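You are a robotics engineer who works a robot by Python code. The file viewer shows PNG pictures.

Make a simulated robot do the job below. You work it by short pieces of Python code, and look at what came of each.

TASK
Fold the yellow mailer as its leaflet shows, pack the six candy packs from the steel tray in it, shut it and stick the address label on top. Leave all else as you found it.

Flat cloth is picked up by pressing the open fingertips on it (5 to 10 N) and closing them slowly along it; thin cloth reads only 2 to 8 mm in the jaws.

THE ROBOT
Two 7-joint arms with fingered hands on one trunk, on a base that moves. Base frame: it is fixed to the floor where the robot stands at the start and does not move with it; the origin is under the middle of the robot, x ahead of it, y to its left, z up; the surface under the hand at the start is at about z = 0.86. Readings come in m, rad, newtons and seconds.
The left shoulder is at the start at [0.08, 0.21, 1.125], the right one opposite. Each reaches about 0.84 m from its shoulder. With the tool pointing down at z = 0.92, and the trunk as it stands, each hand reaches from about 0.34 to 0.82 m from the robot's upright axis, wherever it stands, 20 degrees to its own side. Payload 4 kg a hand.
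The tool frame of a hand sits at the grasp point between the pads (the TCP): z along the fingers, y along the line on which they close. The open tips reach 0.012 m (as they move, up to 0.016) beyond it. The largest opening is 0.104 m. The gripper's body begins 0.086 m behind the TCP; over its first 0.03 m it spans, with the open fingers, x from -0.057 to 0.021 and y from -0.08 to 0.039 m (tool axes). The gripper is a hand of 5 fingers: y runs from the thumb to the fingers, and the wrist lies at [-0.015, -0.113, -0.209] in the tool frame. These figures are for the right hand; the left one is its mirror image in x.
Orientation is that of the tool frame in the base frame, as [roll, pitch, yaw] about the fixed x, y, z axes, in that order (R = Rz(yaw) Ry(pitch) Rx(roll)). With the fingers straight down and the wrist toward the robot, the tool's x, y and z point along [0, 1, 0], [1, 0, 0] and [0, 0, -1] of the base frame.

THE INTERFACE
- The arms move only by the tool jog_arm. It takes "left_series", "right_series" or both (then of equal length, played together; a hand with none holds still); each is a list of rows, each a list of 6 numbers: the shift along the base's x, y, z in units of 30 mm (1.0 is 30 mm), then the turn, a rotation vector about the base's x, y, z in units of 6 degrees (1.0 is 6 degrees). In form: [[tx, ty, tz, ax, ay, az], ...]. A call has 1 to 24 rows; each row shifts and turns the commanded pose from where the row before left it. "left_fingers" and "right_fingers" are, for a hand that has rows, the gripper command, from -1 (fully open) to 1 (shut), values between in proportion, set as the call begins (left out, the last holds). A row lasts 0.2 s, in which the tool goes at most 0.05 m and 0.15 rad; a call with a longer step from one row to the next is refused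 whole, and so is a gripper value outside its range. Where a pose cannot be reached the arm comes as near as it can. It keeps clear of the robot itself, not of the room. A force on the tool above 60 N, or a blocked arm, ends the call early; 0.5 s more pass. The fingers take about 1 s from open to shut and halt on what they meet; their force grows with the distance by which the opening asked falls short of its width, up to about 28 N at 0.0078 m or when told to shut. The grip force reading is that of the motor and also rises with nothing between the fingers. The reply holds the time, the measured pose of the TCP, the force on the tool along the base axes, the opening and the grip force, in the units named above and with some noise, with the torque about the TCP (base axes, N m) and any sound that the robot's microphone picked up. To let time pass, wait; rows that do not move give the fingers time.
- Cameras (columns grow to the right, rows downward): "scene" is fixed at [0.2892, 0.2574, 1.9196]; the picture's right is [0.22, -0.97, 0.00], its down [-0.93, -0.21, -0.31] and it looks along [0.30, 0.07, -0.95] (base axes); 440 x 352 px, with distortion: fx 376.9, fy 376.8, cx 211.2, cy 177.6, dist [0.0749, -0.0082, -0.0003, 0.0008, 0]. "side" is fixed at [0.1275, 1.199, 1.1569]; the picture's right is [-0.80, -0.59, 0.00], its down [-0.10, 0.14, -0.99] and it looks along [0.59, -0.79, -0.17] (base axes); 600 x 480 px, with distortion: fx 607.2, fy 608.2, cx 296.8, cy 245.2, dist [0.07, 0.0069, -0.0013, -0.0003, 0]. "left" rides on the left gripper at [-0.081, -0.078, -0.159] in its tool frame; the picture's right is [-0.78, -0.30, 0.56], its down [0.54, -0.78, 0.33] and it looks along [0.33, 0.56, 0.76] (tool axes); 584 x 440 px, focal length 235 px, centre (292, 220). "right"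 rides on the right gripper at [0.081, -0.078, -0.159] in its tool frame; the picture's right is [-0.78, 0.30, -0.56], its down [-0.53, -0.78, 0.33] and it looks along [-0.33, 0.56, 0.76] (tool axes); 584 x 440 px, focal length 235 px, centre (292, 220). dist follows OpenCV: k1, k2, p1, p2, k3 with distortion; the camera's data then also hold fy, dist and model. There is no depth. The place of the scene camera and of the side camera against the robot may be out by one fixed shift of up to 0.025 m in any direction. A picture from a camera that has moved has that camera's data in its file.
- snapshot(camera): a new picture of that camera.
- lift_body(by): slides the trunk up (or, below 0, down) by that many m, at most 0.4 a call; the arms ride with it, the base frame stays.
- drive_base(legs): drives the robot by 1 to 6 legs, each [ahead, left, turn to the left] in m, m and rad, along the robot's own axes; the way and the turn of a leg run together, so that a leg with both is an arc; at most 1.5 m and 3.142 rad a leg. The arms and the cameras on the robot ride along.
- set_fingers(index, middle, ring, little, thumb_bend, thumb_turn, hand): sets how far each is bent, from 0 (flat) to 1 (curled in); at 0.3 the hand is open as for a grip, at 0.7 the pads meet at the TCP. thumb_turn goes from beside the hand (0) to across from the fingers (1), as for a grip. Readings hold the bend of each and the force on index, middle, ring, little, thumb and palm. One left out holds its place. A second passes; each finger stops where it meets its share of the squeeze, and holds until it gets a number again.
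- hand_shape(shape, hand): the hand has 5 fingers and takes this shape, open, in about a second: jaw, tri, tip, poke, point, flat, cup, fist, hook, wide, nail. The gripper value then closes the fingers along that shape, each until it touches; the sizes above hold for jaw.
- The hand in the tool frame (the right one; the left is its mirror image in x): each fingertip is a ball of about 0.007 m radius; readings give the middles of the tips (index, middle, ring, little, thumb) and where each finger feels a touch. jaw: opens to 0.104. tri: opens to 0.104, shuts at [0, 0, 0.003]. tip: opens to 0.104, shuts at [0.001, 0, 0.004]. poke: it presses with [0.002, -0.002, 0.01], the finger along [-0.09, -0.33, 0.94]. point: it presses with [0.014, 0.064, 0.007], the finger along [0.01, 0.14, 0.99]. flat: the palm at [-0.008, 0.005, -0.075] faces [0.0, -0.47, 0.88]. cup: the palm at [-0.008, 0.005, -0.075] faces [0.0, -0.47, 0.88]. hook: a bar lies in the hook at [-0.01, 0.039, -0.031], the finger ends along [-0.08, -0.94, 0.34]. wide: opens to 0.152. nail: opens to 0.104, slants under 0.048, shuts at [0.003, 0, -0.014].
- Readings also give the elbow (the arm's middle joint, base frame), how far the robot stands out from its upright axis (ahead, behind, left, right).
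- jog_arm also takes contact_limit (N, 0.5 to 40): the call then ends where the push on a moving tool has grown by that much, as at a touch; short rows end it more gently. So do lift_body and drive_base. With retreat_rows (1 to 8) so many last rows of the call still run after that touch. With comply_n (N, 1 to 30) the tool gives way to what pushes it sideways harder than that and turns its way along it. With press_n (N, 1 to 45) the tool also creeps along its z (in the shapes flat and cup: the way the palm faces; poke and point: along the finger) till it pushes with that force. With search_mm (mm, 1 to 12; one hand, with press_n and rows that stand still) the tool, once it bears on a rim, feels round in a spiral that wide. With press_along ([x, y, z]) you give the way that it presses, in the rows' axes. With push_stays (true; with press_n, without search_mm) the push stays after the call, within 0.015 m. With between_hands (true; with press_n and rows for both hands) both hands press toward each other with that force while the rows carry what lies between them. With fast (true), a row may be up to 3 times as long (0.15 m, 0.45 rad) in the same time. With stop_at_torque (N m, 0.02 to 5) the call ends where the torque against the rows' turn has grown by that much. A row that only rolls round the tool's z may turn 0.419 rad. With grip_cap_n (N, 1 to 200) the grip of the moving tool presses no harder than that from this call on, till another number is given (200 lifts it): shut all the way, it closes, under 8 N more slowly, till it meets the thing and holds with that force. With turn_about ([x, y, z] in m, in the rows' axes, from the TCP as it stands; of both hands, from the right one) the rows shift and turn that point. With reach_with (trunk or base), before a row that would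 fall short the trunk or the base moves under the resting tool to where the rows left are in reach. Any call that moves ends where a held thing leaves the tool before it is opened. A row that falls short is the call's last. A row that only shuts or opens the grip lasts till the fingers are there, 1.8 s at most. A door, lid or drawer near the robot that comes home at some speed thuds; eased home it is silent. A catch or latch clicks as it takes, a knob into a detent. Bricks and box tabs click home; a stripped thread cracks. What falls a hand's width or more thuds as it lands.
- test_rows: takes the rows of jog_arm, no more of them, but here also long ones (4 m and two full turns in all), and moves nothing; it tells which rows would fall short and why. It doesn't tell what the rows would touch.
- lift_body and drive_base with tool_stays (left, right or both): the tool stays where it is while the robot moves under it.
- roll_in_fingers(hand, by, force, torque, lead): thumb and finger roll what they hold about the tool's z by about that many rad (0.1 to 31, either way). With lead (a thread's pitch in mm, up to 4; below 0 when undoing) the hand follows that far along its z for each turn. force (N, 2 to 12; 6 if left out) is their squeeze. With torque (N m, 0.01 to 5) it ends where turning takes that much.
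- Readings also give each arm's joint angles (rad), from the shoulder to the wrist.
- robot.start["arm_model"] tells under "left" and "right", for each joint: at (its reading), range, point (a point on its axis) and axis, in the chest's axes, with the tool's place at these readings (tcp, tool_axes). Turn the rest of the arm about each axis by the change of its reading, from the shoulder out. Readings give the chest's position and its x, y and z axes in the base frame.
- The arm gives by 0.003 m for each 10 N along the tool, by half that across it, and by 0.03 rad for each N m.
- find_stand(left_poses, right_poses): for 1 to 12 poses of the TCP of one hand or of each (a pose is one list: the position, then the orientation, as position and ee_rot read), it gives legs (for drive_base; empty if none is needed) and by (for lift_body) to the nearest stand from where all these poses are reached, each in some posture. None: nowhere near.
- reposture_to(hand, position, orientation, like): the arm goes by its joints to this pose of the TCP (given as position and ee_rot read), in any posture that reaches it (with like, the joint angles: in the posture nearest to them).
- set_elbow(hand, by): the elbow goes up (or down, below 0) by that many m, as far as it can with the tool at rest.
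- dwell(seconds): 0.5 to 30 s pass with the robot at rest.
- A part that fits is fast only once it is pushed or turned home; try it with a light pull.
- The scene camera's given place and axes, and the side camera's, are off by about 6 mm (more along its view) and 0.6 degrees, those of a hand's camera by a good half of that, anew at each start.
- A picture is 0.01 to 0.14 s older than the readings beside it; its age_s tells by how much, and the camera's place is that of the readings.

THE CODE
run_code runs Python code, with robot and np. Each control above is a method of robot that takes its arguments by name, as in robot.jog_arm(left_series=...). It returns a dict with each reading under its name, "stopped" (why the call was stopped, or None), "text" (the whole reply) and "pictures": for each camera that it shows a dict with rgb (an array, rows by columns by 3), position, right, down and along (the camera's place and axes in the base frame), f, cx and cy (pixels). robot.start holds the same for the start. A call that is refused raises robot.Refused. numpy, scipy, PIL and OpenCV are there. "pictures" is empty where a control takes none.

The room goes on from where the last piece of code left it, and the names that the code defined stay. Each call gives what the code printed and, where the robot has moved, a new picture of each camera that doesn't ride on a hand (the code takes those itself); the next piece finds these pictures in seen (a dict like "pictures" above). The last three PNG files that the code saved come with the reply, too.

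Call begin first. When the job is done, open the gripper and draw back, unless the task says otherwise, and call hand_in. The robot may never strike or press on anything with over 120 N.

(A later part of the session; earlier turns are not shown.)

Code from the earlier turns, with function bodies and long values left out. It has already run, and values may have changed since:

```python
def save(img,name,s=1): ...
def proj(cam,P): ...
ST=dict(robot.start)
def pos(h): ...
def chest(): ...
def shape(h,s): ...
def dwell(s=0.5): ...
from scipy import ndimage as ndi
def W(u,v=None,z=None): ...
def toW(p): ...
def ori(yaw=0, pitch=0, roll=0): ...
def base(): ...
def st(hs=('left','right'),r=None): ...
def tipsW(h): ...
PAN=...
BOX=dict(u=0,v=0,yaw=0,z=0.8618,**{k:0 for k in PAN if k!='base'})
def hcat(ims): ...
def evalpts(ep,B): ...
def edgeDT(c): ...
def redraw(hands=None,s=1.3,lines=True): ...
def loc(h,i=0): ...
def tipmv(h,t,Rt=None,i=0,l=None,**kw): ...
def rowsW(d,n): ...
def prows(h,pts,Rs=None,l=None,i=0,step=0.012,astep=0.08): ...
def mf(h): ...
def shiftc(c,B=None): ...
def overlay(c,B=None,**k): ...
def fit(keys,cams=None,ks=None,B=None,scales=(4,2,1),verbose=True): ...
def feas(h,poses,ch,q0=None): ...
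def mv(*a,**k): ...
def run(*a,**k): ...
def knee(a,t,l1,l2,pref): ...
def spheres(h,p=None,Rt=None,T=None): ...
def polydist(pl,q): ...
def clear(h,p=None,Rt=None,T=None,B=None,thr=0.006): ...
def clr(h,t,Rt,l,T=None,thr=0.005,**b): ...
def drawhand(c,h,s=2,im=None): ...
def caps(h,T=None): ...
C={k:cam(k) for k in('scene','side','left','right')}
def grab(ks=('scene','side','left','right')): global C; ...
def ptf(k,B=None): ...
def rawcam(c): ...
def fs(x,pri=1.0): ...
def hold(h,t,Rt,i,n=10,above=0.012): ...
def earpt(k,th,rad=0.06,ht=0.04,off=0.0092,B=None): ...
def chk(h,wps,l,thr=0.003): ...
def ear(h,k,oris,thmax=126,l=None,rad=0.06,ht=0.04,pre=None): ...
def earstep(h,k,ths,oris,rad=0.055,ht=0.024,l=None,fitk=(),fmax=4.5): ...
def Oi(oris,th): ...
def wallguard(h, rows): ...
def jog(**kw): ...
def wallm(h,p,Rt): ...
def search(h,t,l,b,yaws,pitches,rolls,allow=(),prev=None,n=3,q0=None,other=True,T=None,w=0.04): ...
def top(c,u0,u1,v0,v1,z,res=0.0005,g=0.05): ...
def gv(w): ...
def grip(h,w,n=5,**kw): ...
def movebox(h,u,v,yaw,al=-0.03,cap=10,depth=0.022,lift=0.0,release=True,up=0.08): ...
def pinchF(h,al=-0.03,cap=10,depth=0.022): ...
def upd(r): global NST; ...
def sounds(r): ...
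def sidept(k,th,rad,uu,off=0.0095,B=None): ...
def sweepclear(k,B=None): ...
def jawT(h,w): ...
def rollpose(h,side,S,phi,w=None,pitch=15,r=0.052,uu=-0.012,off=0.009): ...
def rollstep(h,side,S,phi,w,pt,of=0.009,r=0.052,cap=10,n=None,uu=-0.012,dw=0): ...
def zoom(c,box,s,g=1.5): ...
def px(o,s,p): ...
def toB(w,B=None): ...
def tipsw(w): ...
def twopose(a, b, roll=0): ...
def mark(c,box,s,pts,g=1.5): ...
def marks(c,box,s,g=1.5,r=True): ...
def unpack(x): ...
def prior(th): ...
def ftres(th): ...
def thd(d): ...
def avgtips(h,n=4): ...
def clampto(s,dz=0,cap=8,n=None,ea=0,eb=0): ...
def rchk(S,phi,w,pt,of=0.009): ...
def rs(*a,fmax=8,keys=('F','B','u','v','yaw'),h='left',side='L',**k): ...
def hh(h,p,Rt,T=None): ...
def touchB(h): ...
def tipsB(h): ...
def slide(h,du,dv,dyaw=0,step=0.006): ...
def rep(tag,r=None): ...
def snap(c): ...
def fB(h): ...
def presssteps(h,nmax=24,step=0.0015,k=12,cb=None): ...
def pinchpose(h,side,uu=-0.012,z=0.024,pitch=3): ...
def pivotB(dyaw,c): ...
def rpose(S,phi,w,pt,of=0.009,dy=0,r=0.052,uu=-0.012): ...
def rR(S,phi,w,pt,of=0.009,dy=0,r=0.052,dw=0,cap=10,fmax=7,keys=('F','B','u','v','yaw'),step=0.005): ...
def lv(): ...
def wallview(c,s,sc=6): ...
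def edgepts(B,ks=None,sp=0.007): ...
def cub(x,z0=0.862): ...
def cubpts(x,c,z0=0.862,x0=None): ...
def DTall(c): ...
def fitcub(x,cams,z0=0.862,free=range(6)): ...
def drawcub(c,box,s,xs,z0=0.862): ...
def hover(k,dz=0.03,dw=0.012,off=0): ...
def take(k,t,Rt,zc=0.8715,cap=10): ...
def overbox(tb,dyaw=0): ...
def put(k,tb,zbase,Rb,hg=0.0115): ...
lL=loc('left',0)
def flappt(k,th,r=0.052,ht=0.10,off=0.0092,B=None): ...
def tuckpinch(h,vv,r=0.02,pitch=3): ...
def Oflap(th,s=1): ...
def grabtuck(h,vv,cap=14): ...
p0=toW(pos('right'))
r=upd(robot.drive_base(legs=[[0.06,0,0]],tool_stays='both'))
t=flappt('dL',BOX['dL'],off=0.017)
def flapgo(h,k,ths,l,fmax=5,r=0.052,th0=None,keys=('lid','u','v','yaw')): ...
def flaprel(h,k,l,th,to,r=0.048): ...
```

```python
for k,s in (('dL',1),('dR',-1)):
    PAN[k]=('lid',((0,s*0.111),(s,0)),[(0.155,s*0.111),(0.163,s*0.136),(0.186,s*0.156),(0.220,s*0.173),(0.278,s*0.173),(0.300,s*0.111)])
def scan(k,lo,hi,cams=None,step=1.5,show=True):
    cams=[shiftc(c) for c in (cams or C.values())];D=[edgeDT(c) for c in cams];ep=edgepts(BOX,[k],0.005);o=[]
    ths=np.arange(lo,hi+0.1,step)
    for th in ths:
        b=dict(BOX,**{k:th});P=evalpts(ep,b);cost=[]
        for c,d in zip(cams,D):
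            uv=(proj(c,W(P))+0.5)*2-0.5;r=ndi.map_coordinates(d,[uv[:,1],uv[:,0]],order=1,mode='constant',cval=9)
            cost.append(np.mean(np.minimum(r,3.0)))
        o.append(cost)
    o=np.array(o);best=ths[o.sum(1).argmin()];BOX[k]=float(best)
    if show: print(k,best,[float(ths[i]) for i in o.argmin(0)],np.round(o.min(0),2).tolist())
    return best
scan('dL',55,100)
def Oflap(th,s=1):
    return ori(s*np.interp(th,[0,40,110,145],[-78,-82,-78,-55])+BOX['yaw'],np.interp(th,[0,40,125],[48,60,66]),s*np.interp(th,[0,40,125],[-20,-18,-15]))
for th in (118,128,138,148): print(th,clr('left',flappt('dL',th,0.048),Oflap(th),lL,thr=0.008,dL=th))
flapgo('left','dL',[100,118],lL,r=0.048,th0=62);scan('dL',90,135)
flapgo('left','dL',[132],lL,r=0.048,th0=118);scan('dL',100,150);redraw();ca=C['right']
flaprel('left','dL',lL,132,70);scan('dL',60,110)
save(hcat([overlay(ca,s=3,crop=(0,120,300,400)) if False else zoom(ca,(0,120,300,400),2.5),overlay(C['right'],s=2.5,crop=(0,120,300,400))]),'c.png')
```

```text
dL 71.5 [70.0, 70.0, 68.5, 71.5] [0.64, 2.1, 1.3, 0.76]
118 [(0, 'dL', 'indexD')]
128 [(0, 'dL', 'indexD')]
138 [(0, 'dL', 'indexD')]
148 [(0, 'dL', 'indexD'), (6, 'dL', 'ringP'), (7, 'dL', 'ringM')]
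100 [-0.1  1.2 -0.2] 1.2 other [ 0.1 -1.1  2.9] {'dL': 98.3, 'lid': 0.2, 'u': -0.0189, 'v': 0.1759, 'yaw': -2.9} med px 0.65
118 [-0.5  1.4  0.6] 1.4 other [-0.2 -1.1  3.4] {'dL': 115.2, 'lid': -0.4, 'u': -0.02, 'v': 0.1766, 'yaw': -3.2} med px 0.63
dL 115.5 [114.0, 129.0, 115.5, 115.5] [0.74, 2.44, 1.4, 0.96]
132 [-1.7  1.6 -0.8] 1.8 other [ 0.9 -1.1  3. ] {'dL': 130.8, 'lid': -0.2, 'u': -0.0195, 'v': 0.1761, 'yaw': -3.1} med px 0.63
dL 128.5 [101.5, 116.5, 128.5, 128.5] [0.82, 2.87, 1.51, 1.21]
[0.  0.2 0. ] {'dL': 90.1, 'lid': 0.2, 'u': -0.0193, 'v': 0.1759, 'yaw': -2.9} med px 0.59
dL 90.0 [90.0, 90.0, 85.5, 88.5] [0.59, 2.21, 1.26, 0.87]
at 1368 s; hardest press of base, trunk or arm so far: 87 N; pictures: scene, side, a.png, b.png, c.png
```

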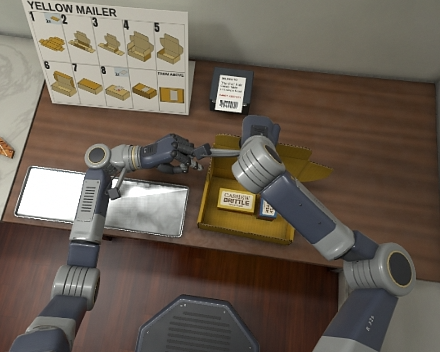

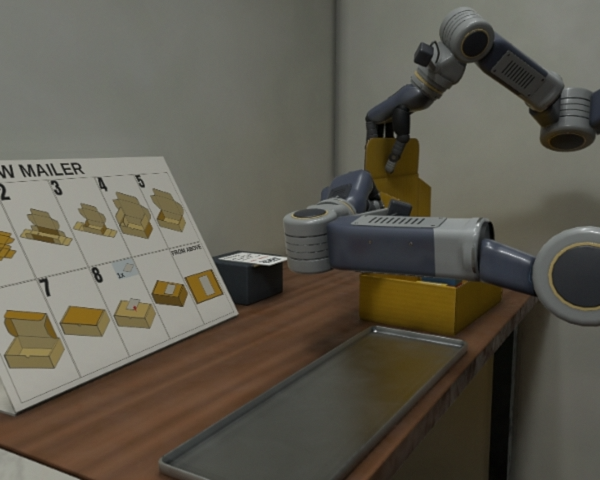

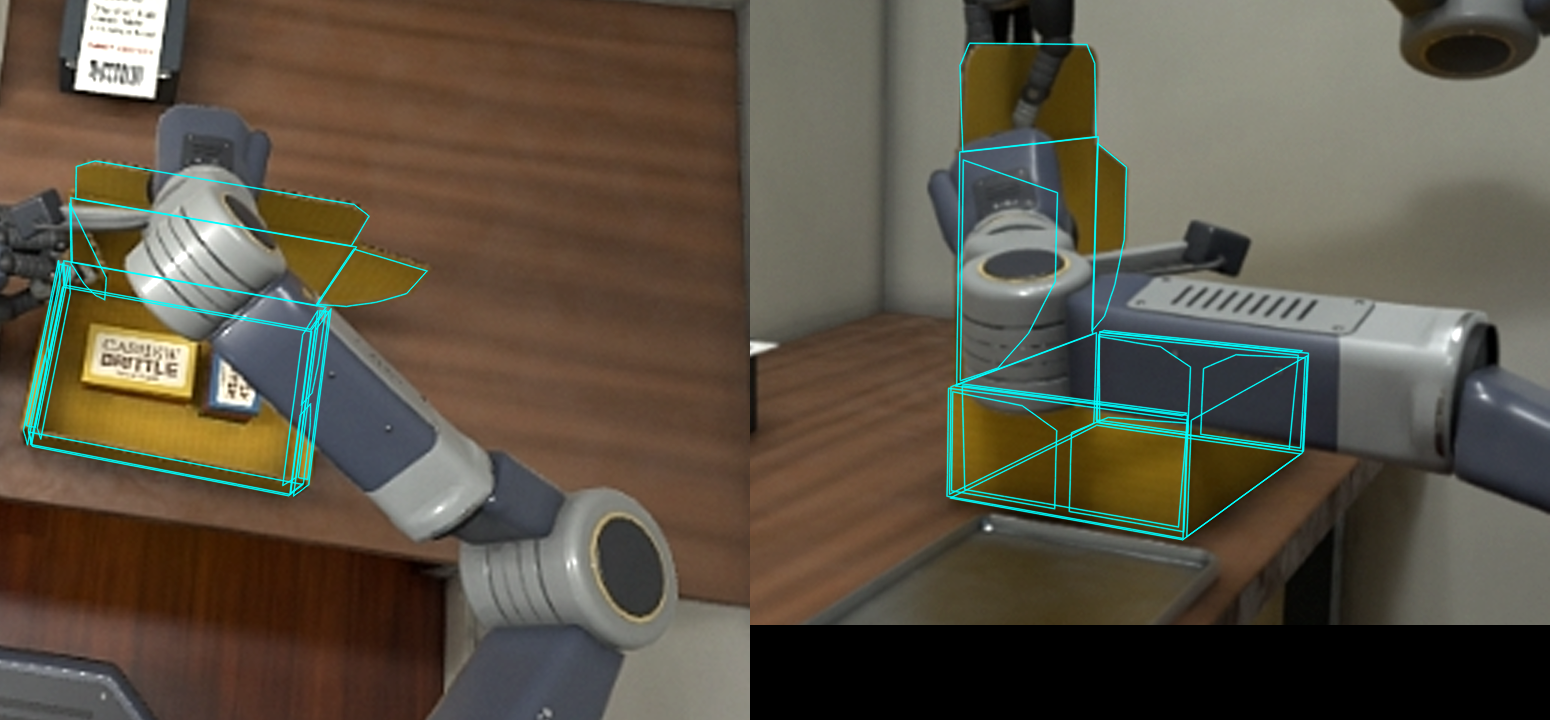

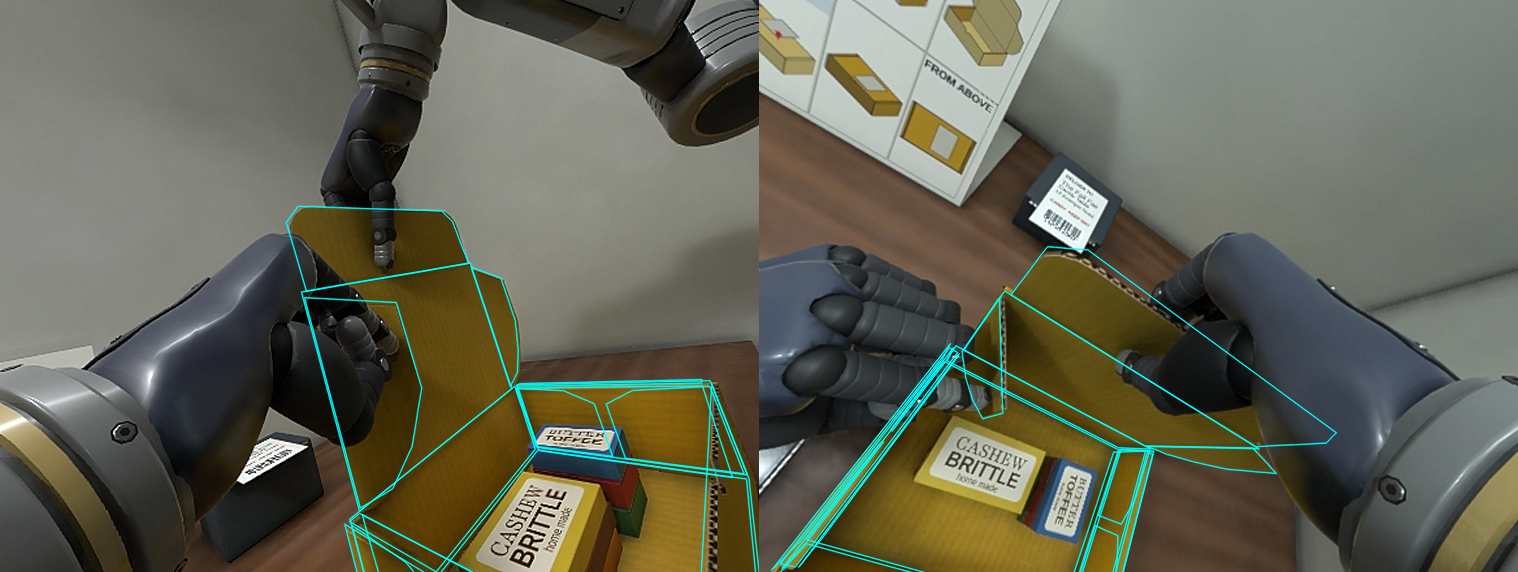

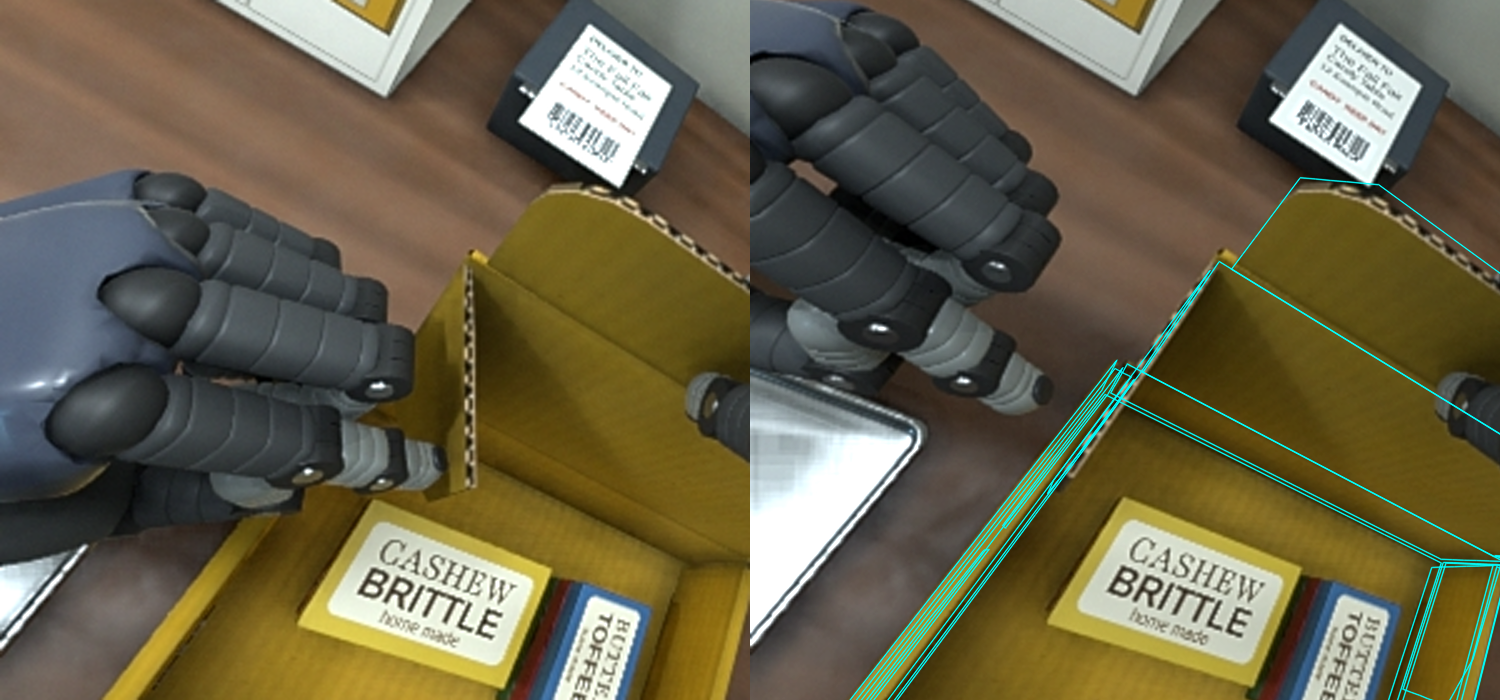

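```python
flapgo('left','dL',[120,136],lL,r=0.048,th0=70);flaprel('left','dL',lL,136,70);dwell(2);grab();scan('dL',70,110,step=1)
t=tipsW('left')[0];tipmv('left',t+[-0.02,0.05,0.0],l=lL)
mv('left',W(-0.06,0.42,1.08),ori(-45,30,-8),quiet=True)
grip('right',0.04,4);run('right',rowsW([0,0,0.085],8))
mv('right',W(-0.08,0.08,1.19),ori(15,10),quiet=True);mv('right',W(-0.09,-0.04,1.08),ori(45,30,8),quiet=True)
shape('right','poke');shape('left','jaw');dwell(0.5);lR=loc('right',0);print(np.round(lR,4))
grab();fit(['u','v','yaw','lid','tuck','dR']);scan('dL',70,110,step=1)
q=None
for th in (0,25,45,70,95,110,125,136):
    t=flappt('dR',th,0.05);f=feas('right',[(t,Oflap(th,-1),lR)],chest(),q)[0];q=f[1];print(th,clr('right',t,Oflap(th,-1),lR,thr=0.008,dR=th),round(wallm('right',W(t)-Oflap(th,-1)@lR,Oflap(th,-1)),3),f)
redraw()
```

```text
120 [-0.8  0.5 -0.8] 1.2 other [ 0.4 -1.1  2.8] {'dL': 119.0, 'lid': -0.7, 'u': -0.0201, 'v': 0.1765, 'yaw': -3.2} med px 0.61
136 [-1.8  0.7 -0.4] 1.6 other [ 1.  -1.6  2.6] {'dL': 133.5, 'lid': -0.8, 'u': -0.0204, 'v': 0.1765, 'yaw': -3.3} med px 0.69
[-0.1  0.   0. ] {'dL': 95.7, 'lid': 0.1, 'u': -0.0193, 'v': 0.1761, 'yaw': -3.0} med px 0.59
dL 96.0 [101.0, 93.0, 91.0, 96.0] [0.54, 2.23, 1.13, 0.63]
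[ 0.0027 -0.0016  0.0022]
{'u': -0.0198, 'v': 0.1768, 'yaw': -3.9, 'lid': -1.3, 'tuck': 2.9, 'dR': 3.7} med px 0.5
dL 97.0 [97.0, 93.0, 97.0, 97.0] [0.41, 0.5, 0.37, 0.76]
0 [(0, 'dR', 'indexD'), (2, 'dR', 'indexM')] 0.031 (np.float64(0.0), [0.7, 1.1, -0.7, 0.3, 2.0, -1.8, -1.5], [-0.24, -0.1, 1.13])
25 [(0, 'dR', 'indexD'), (6, 'dR', 'indexM')] 0.029 (np.float64(0.0), [0.7, 1.0, -0.6, 0.4, 2.1, -1.8, -1.5], [-0.26, -0.1, 1.1])
45 [(0, 'dR', 'indexD')] 0.036 (np.float64(0.0), [0.7, 0.9, -0.6, 0.5, 2.1, -1.8, -1.4], [-0.28, -0.09, 1.08])
70 [(0, 'dR', 'indexD')] 0.055 (np.float64(0.0), [0.8, 0.8, -0.6, 0.7, 2.1, -1.7, -1.4], [-0.31, -0.08, 1.05])
95 [(0, 'dR', 'indexD')] 0.078 (np.float64(0.0), [0.8, 0.7, -0.6, 0.9, 2.1, -1.7, -1.4], [-0.33, -0.07, 1.04])
110 [(0, 'dR', 'indexD')] 0.093 (np.float64(0.0), [0.8, 0.6, -0.6, 0.9, 2.1, -1.6, -1.4], [-0.33, -0.06, 1.03])
125 [(0, 'dR', 'indexD')] 0.119 (np.float64(0.0), [0.9, 0.5, -0.6, 1.1, 2.1, -1.4, -1.4], [-0.37, -0.03, 1.0])
136 [(0, 'dR', 'indexD')] 0.141 (np.float64(0.0), [0.9, 0.4, -0.6, 1.3, 2.0, -1.3, -1.4], [-0.39, -0.02, 0.99])
at 1395 s; hardest press of base, trunk or arm so far: 87 N; pictures: scene, side, a.png, b.png
```

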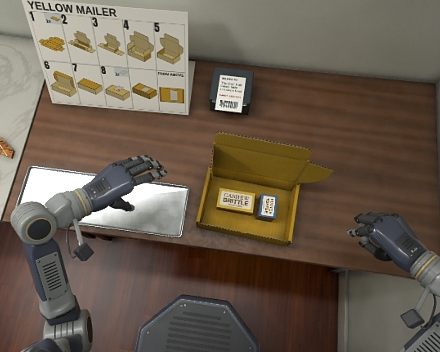

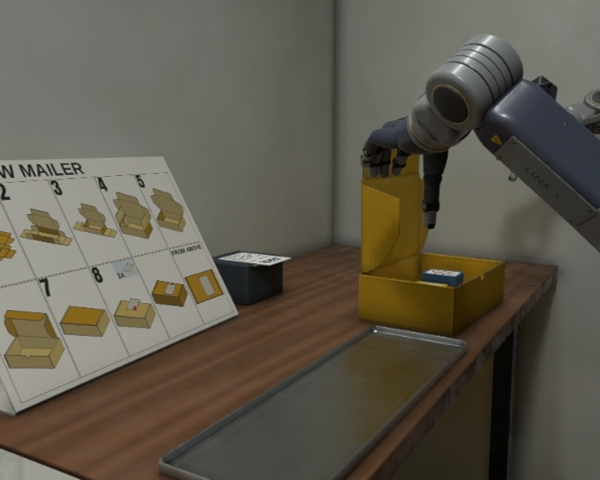

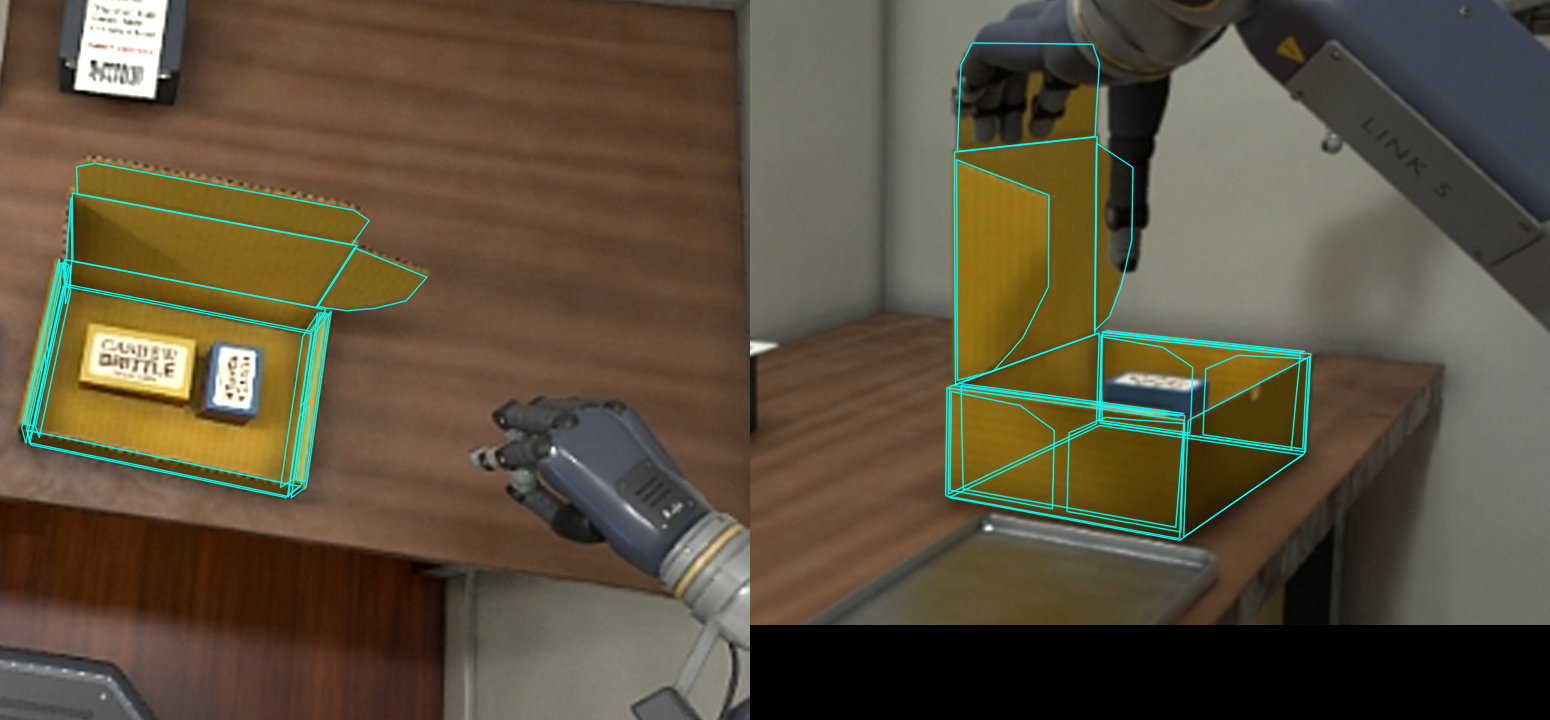

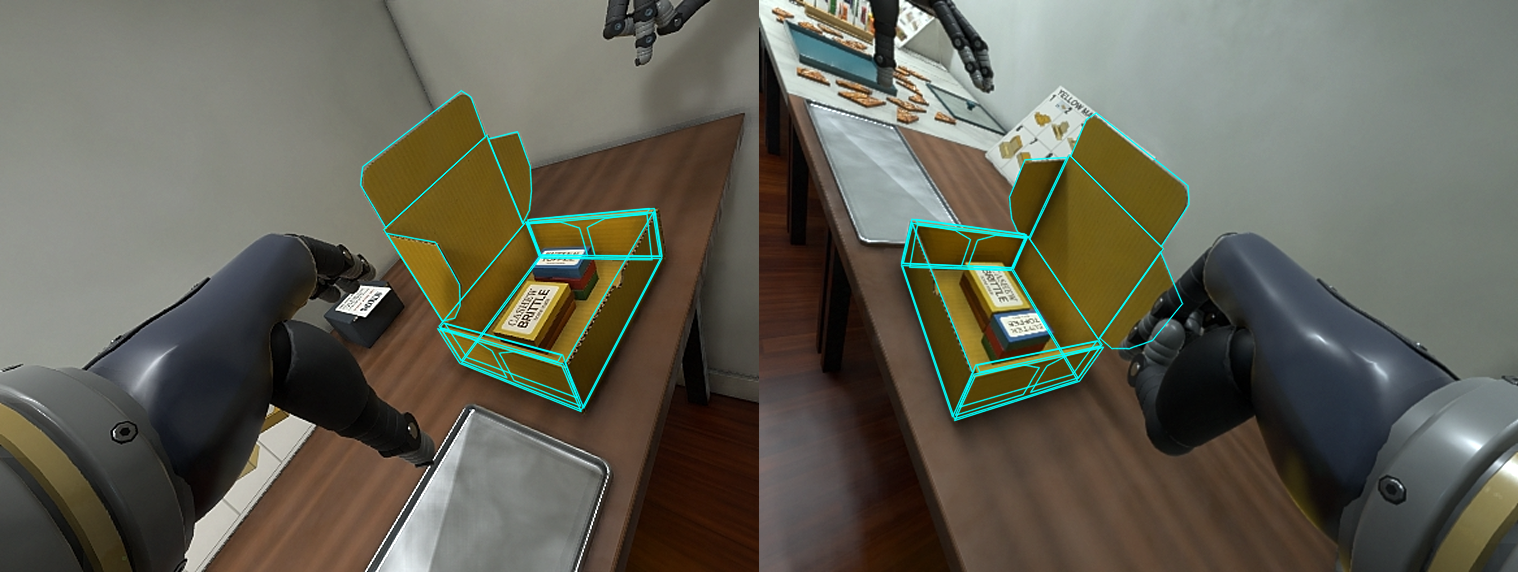

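```python
mv('left',W(-0.08,0.30,1.19),ori(-15,10),quiet=True)
grabtuck('left',-0.025);run('left',rowsW([0,0,-0.0015],2));print(mf('left'))
grab();fit(['u','v','yaw','lid','tuck','dR'])
t=flappt('dR',BOX['dR'],0.05,off=0.02);Rt=Oflap(5,-1)
path=[t+[-0.07,0,0.085],t+[0,0,0.075],t+[0,0,0.04],t+[0,0,0.02],t]
for a in path+[(path[0]+path[1])/2]: print(np.round(a,3),clr('right',a,Rt,lR,thr=0.01),hh('right',W(a)-Rt@lR,Rt),round(wallm('right',W(a)-Rt@lR,Rt),3),feas('right',[(a,Rt,lR)],chest())[0])
```

```text
{'u': -0.0198, 'v': 0.1771, 'yaw': -4.0, 'lid': -1.4, 'tuck': 5.8} med px 0.54
[ 0.09 -0.18 -0.01] [0.0, 0.0, 0.0, 0.1, 0.1, 0.0]
[-0.37  0.39 -0.12] 0.0002 [7.4, 1.8, 0.8, 4.0, 14.2, 0.0]
[-0.12  1.07  1.59]
{'u': -0.0201, 'v': 0.176, 'yaw': -4.2, 'lid': -0.5, 'tuck': 6.2, 'dR': 3.7} med px 0.6
[-0.004  0.006  1.121] [] 0.102 0.027 (np.float64(0.0), [0.9, 1.0, -0.7, 1.0, 2.1, -1.7, -1.0], [-0.31, -0.13, 1.09])
[0.066 0.006 1.111] [] 0.116 0.027 (np.float64(0.0), [0.7, 1.2, -0.6, 0.5, 2.1, -1.7, -1.2], [-0.24, -0.12, 1.14])
[0.066 0.006 1.076] [] 0.121 0.027 (np.float64(0.0), [0.7, 1.1, -0.6, 0.4, 2.1, -1.8, -1.3], [-0.24, -0.11, 1.13])
[0.066 0.006 1.056] [] 0.126 0.027 (np.float64(0.0), [0.7, 1.1, -0.7, 0.3, 2.1, -1.8, -1.4], [-0.24, -0.11, 1.13])
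[0.066 0.006 1.036] [] 0.13 0.027 (np.float64(0.1), [0.6, 1.1, -0.7, 0.2, 2.1, -1.8, -1.5], [-0.23, -0.1, 1.14])
[0.031 0.006 1.116] [] 0.12 0.027 (np.float64(0.0), [0.8, 1.0, -0.7, 0.8, 2.1, -1.7, -1.1], [-0.28, -0.13, 1.11])
at 1410 s; hardest press of base, trunk or arm so far: 87 N; pictures: scene, side
```

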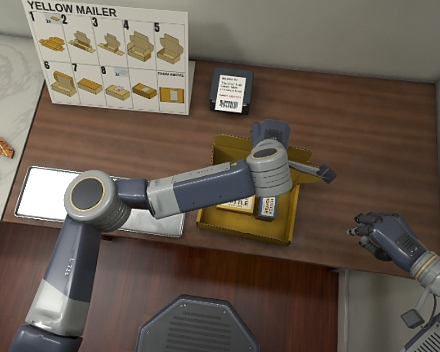

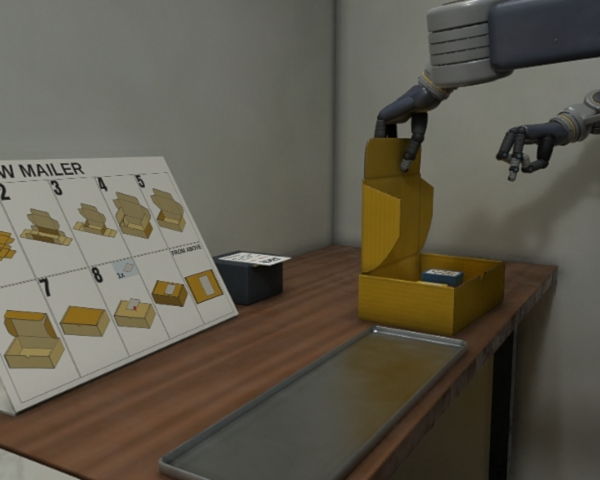

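```python
Rt=ori(70,46,20)
for a in path[:2]: tipmv('right',a,Rt,l=lR)
tipmv('right',path[-1]+[0.002,0,0],Rt,l=lR,step=0.008);print(mf('right'),ST['right_finger forces']);st(('right',))
ok=flapgo('right','dR',[25,50,75,100,118],lR,r=0.048,th0=8)
if ok:
    flapgo('right','dR',[133],lR,r=0.048,th0=118);scan('dR',100,150);dwell(1)
    flaprel('right','dR',lR,133,68);scan('dR',60,110,step=1)
redraw()
```

```text
[0.31 0.05 0.08] [0.1, 0.0, 0.0, 0.0, 0.0, 0.0]
  right tcpW [0.0689 0.0024 1.0381] F [-0.5 -0.3 -0.3] ff [0.1, 0.0, 0.0, 0.0, 0.0, 0.0] w 0.0001 elbW [-0.26 -0.11  1.12] q [ 0.72  1.06 -0.65  0.46  2.   -1.69 -1.37]
25 [ 2.4 -0.8 -0.9] 2.8 other [-1.4  1.3  2.4] {'dR': 26.8, 'lid': -0.5, 'u': -0.0186, 'v': 0.1751, 'yaw': -4.5} med px 0.68
50 [ 2.  -1.7  0.8] 2.3 other [-2.  -0.5  2.3] {'dR': 45.4, 'lid': -2.0, 'u': -0.023, 'v': 0.1774, 'yaw': -6.3} med px 0.58
75 [ 0.3 -2.3 -0.8] 2.0 other [-0.7  0.2  1.9] {'dR': 76.8, 'lid': -2.2, 'u': -0.0229, 'v': 0.1784, 'yaw': -6.0} med px 0.6
100 [ 0.4 -0.9  0.4] 1.4 other [-1.  -0.1  2.4] {'dR': 95.2, 'lid': -2.1, 'u': -0.0225, 'v': 0.1794, 'yaw': -5.7} med px 0.61
118 [-0.2 -1.4 -0.3] 1.3 other [-0.2  0.8  2.2] {'dR': 111.3, 'lid': -1.8, 'u': -0.0221, 'v': 0.1792, 'yaw': -6.1} med px 0.62
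133 [-1.7 -1.3 -0.4] 1.9 other [0.6 1.2 2. ] {'dR': 126.3, 'lid': -1.8, 'u': -0.0223, 'v': 0.1794, 'yaw': -5.9} med px 0.61
dR 125.5 [113.5, 127.0, 130.0, 125.5] [0.83, 0.73, 1.41, 1.4]
[ 0.1  0.2 -0.1] {'dR': 91.2, 'lid': -1.6, 'u': -0.0221, 'v': 0.1791, 'yaw': -5.6} med px 0.59
dR 91.0 [92.0, 87.0, 91.0, 88.0] [0.72, 0.54, 0.55, 0.94]
at 1435 s; hardest press of base, trunk or arm so far: 87 N; pictures: scene, side, a.png, b.png
```

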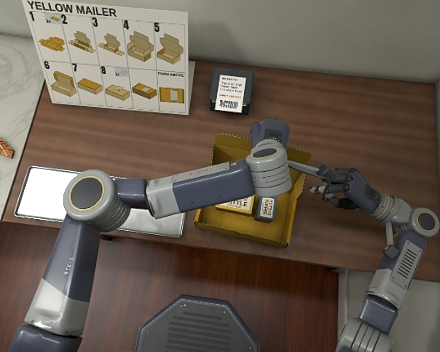

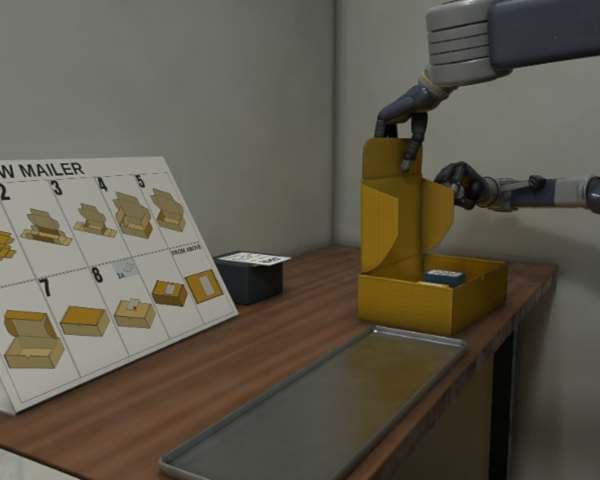

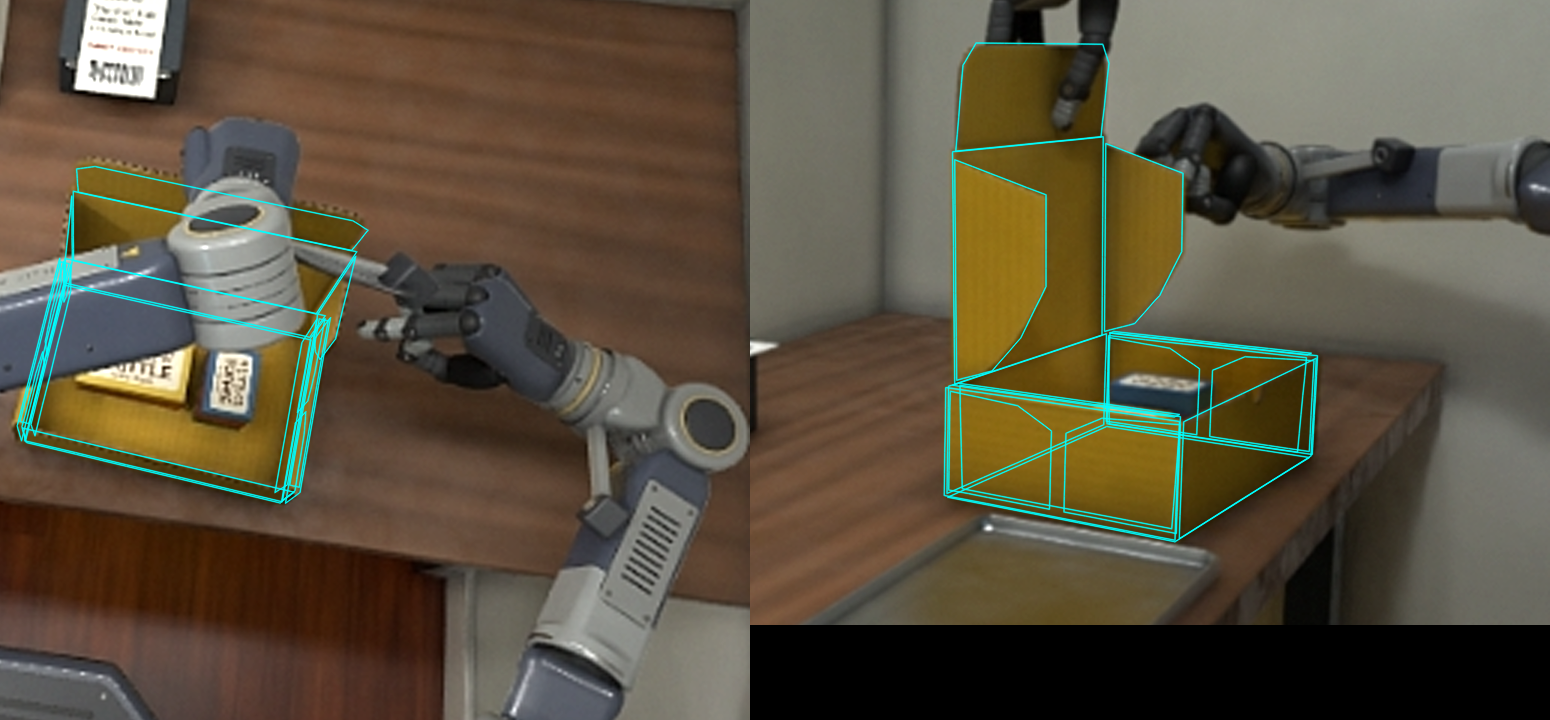

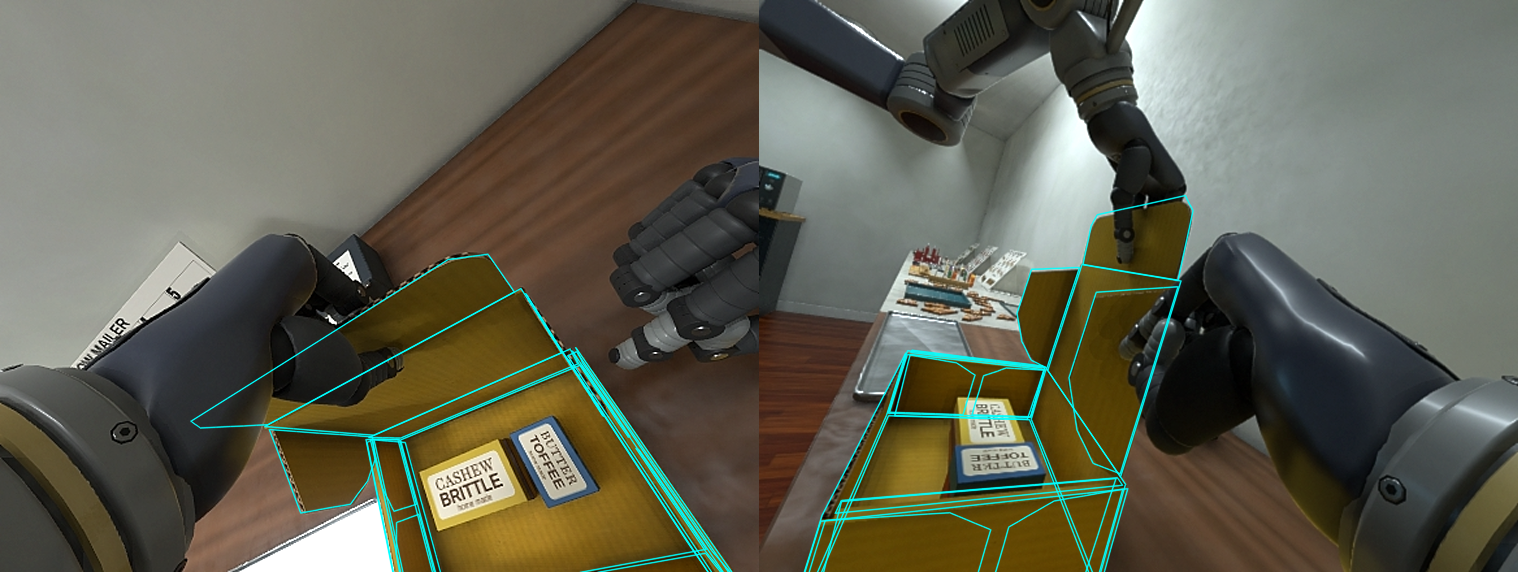

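```python
import inspect
grab();st();redraw()
```

```text
left tcpW [0.0621 0.1467 1.109 ] F [-0.9  0.2  1.5] ff [6.3, 2.2, 0.8, 3.9, 13.4, 0.1] w 0.0002 elbW [-0.14  0.46  1.26] q [-0.17  1.53 -1.37  1.09  0.8  -1.44  1.16]
  right tcpW [0.0085 0.0351 1.039 ] F [-0.3 -0.2  0.2] ff [0.0, 0.1, 0.0, 0.0, 0.0, 0.0] w 0.0001 elbW [-0.32 -0.08  1.04] q [ 0.84  0.74 -0.57  0.82  2.09 -1.7  -1.35]
at 1435 s; hardest press of base, trunk or arm so far: 87 N; pictures: a.png, b.png
```

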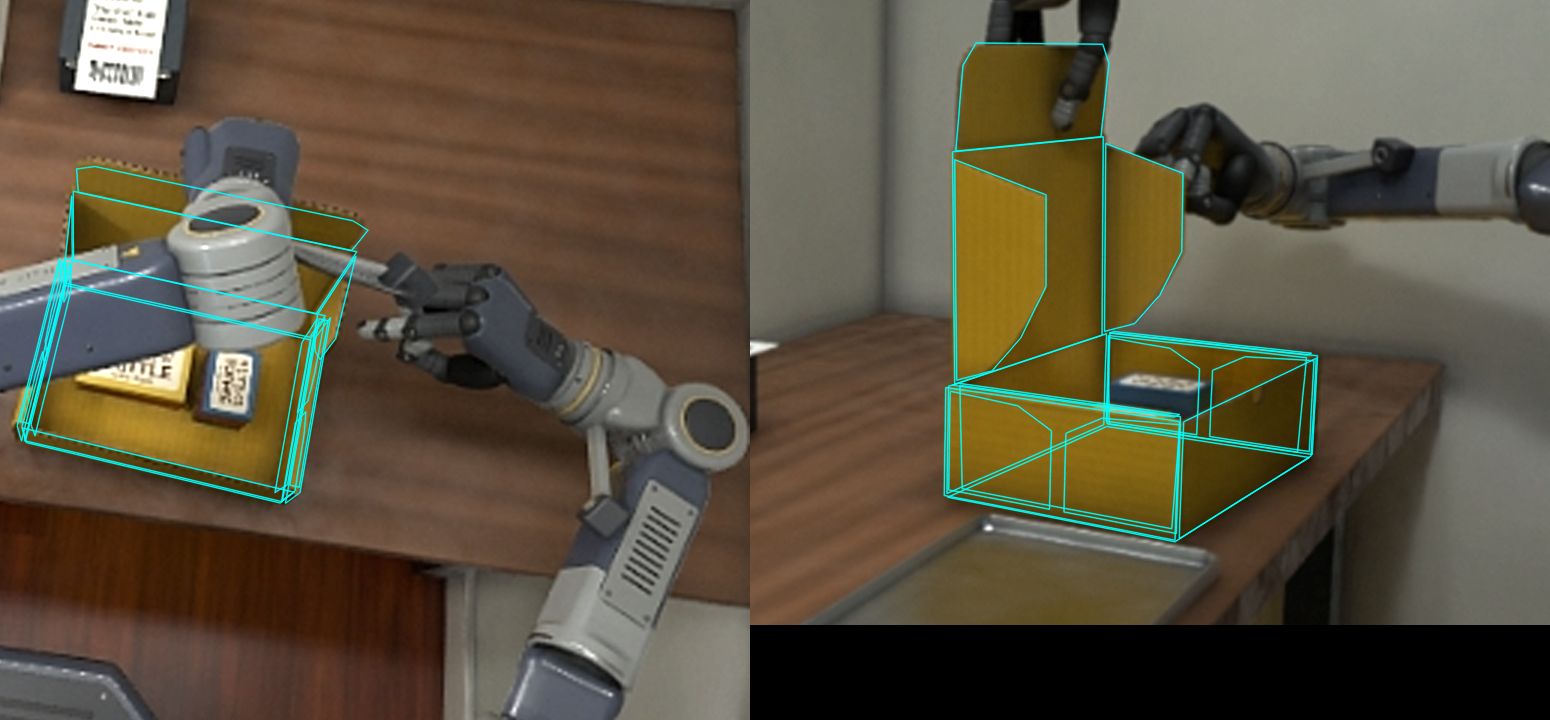

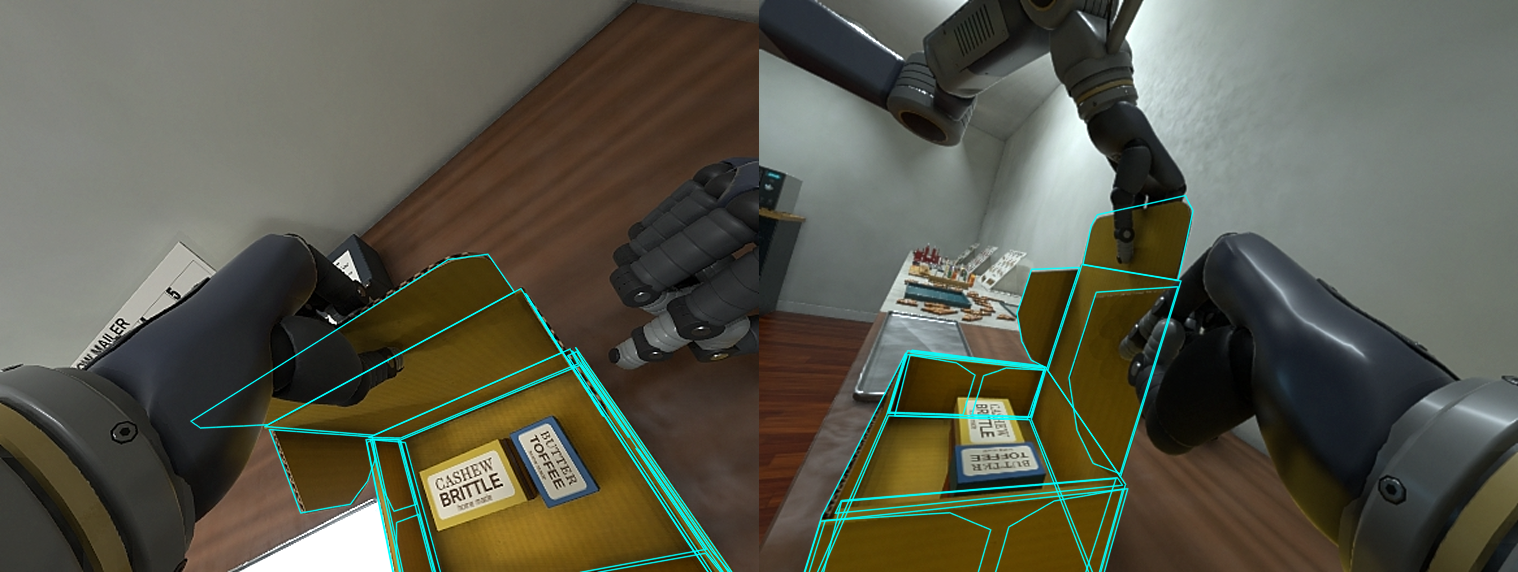

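```python
flapgo('right','dR',[105,122,135],lR,r=0.048,th0=68); flaprel('right','dR',lR,135,68); scan('dR',70,110); scan('dL',70,110); redraw()
```

```text
105 [-0.4 -0.3 -0.2] 0.5 other [ 0.  -0.1  2.6] {'dR': 109.0, 'lid': -1.7, 'u': -0.0223, 'v': 0.1781, 'yaw': -5.7} med px 0.61
122 [-0.5 -0.8  0. ] 1.4 other [0.2 0.2 3. ] {'dR': 122.6, 'lid': -1.5, 'u': -0.0212, 'v': 0.1788, 'yaw': -5.6} med px 0.58
135 [-1.8 -1.3 -0. ] 1.7 other [0.6 0.1 2.6] {'dR': 130.9, 'lid': -1.5, 'u': -0.0217, 'v': 0.1793, 'yaw': -5.2} med px 0.58
[-0.2  0.2 -0.1] {'dR': 98.2, 'lid': -1.4, 'u': -0.0212, 'v': 0.1792, 'yaw': -5.0} med px 0.6
dR 98.5 [109.0, 95.5, 95.5, 95.5] [0.84, 0.51, 0.75, 1.04]
dL 98.5 [97.0, 97.0, 103.0, 98.5] [2.32, 0.35, 1.69, 0.8]
at 1449 s; hardest press of base, trunk or arm so far: 87 N; pictures: scene, side, a.png, b.png
```

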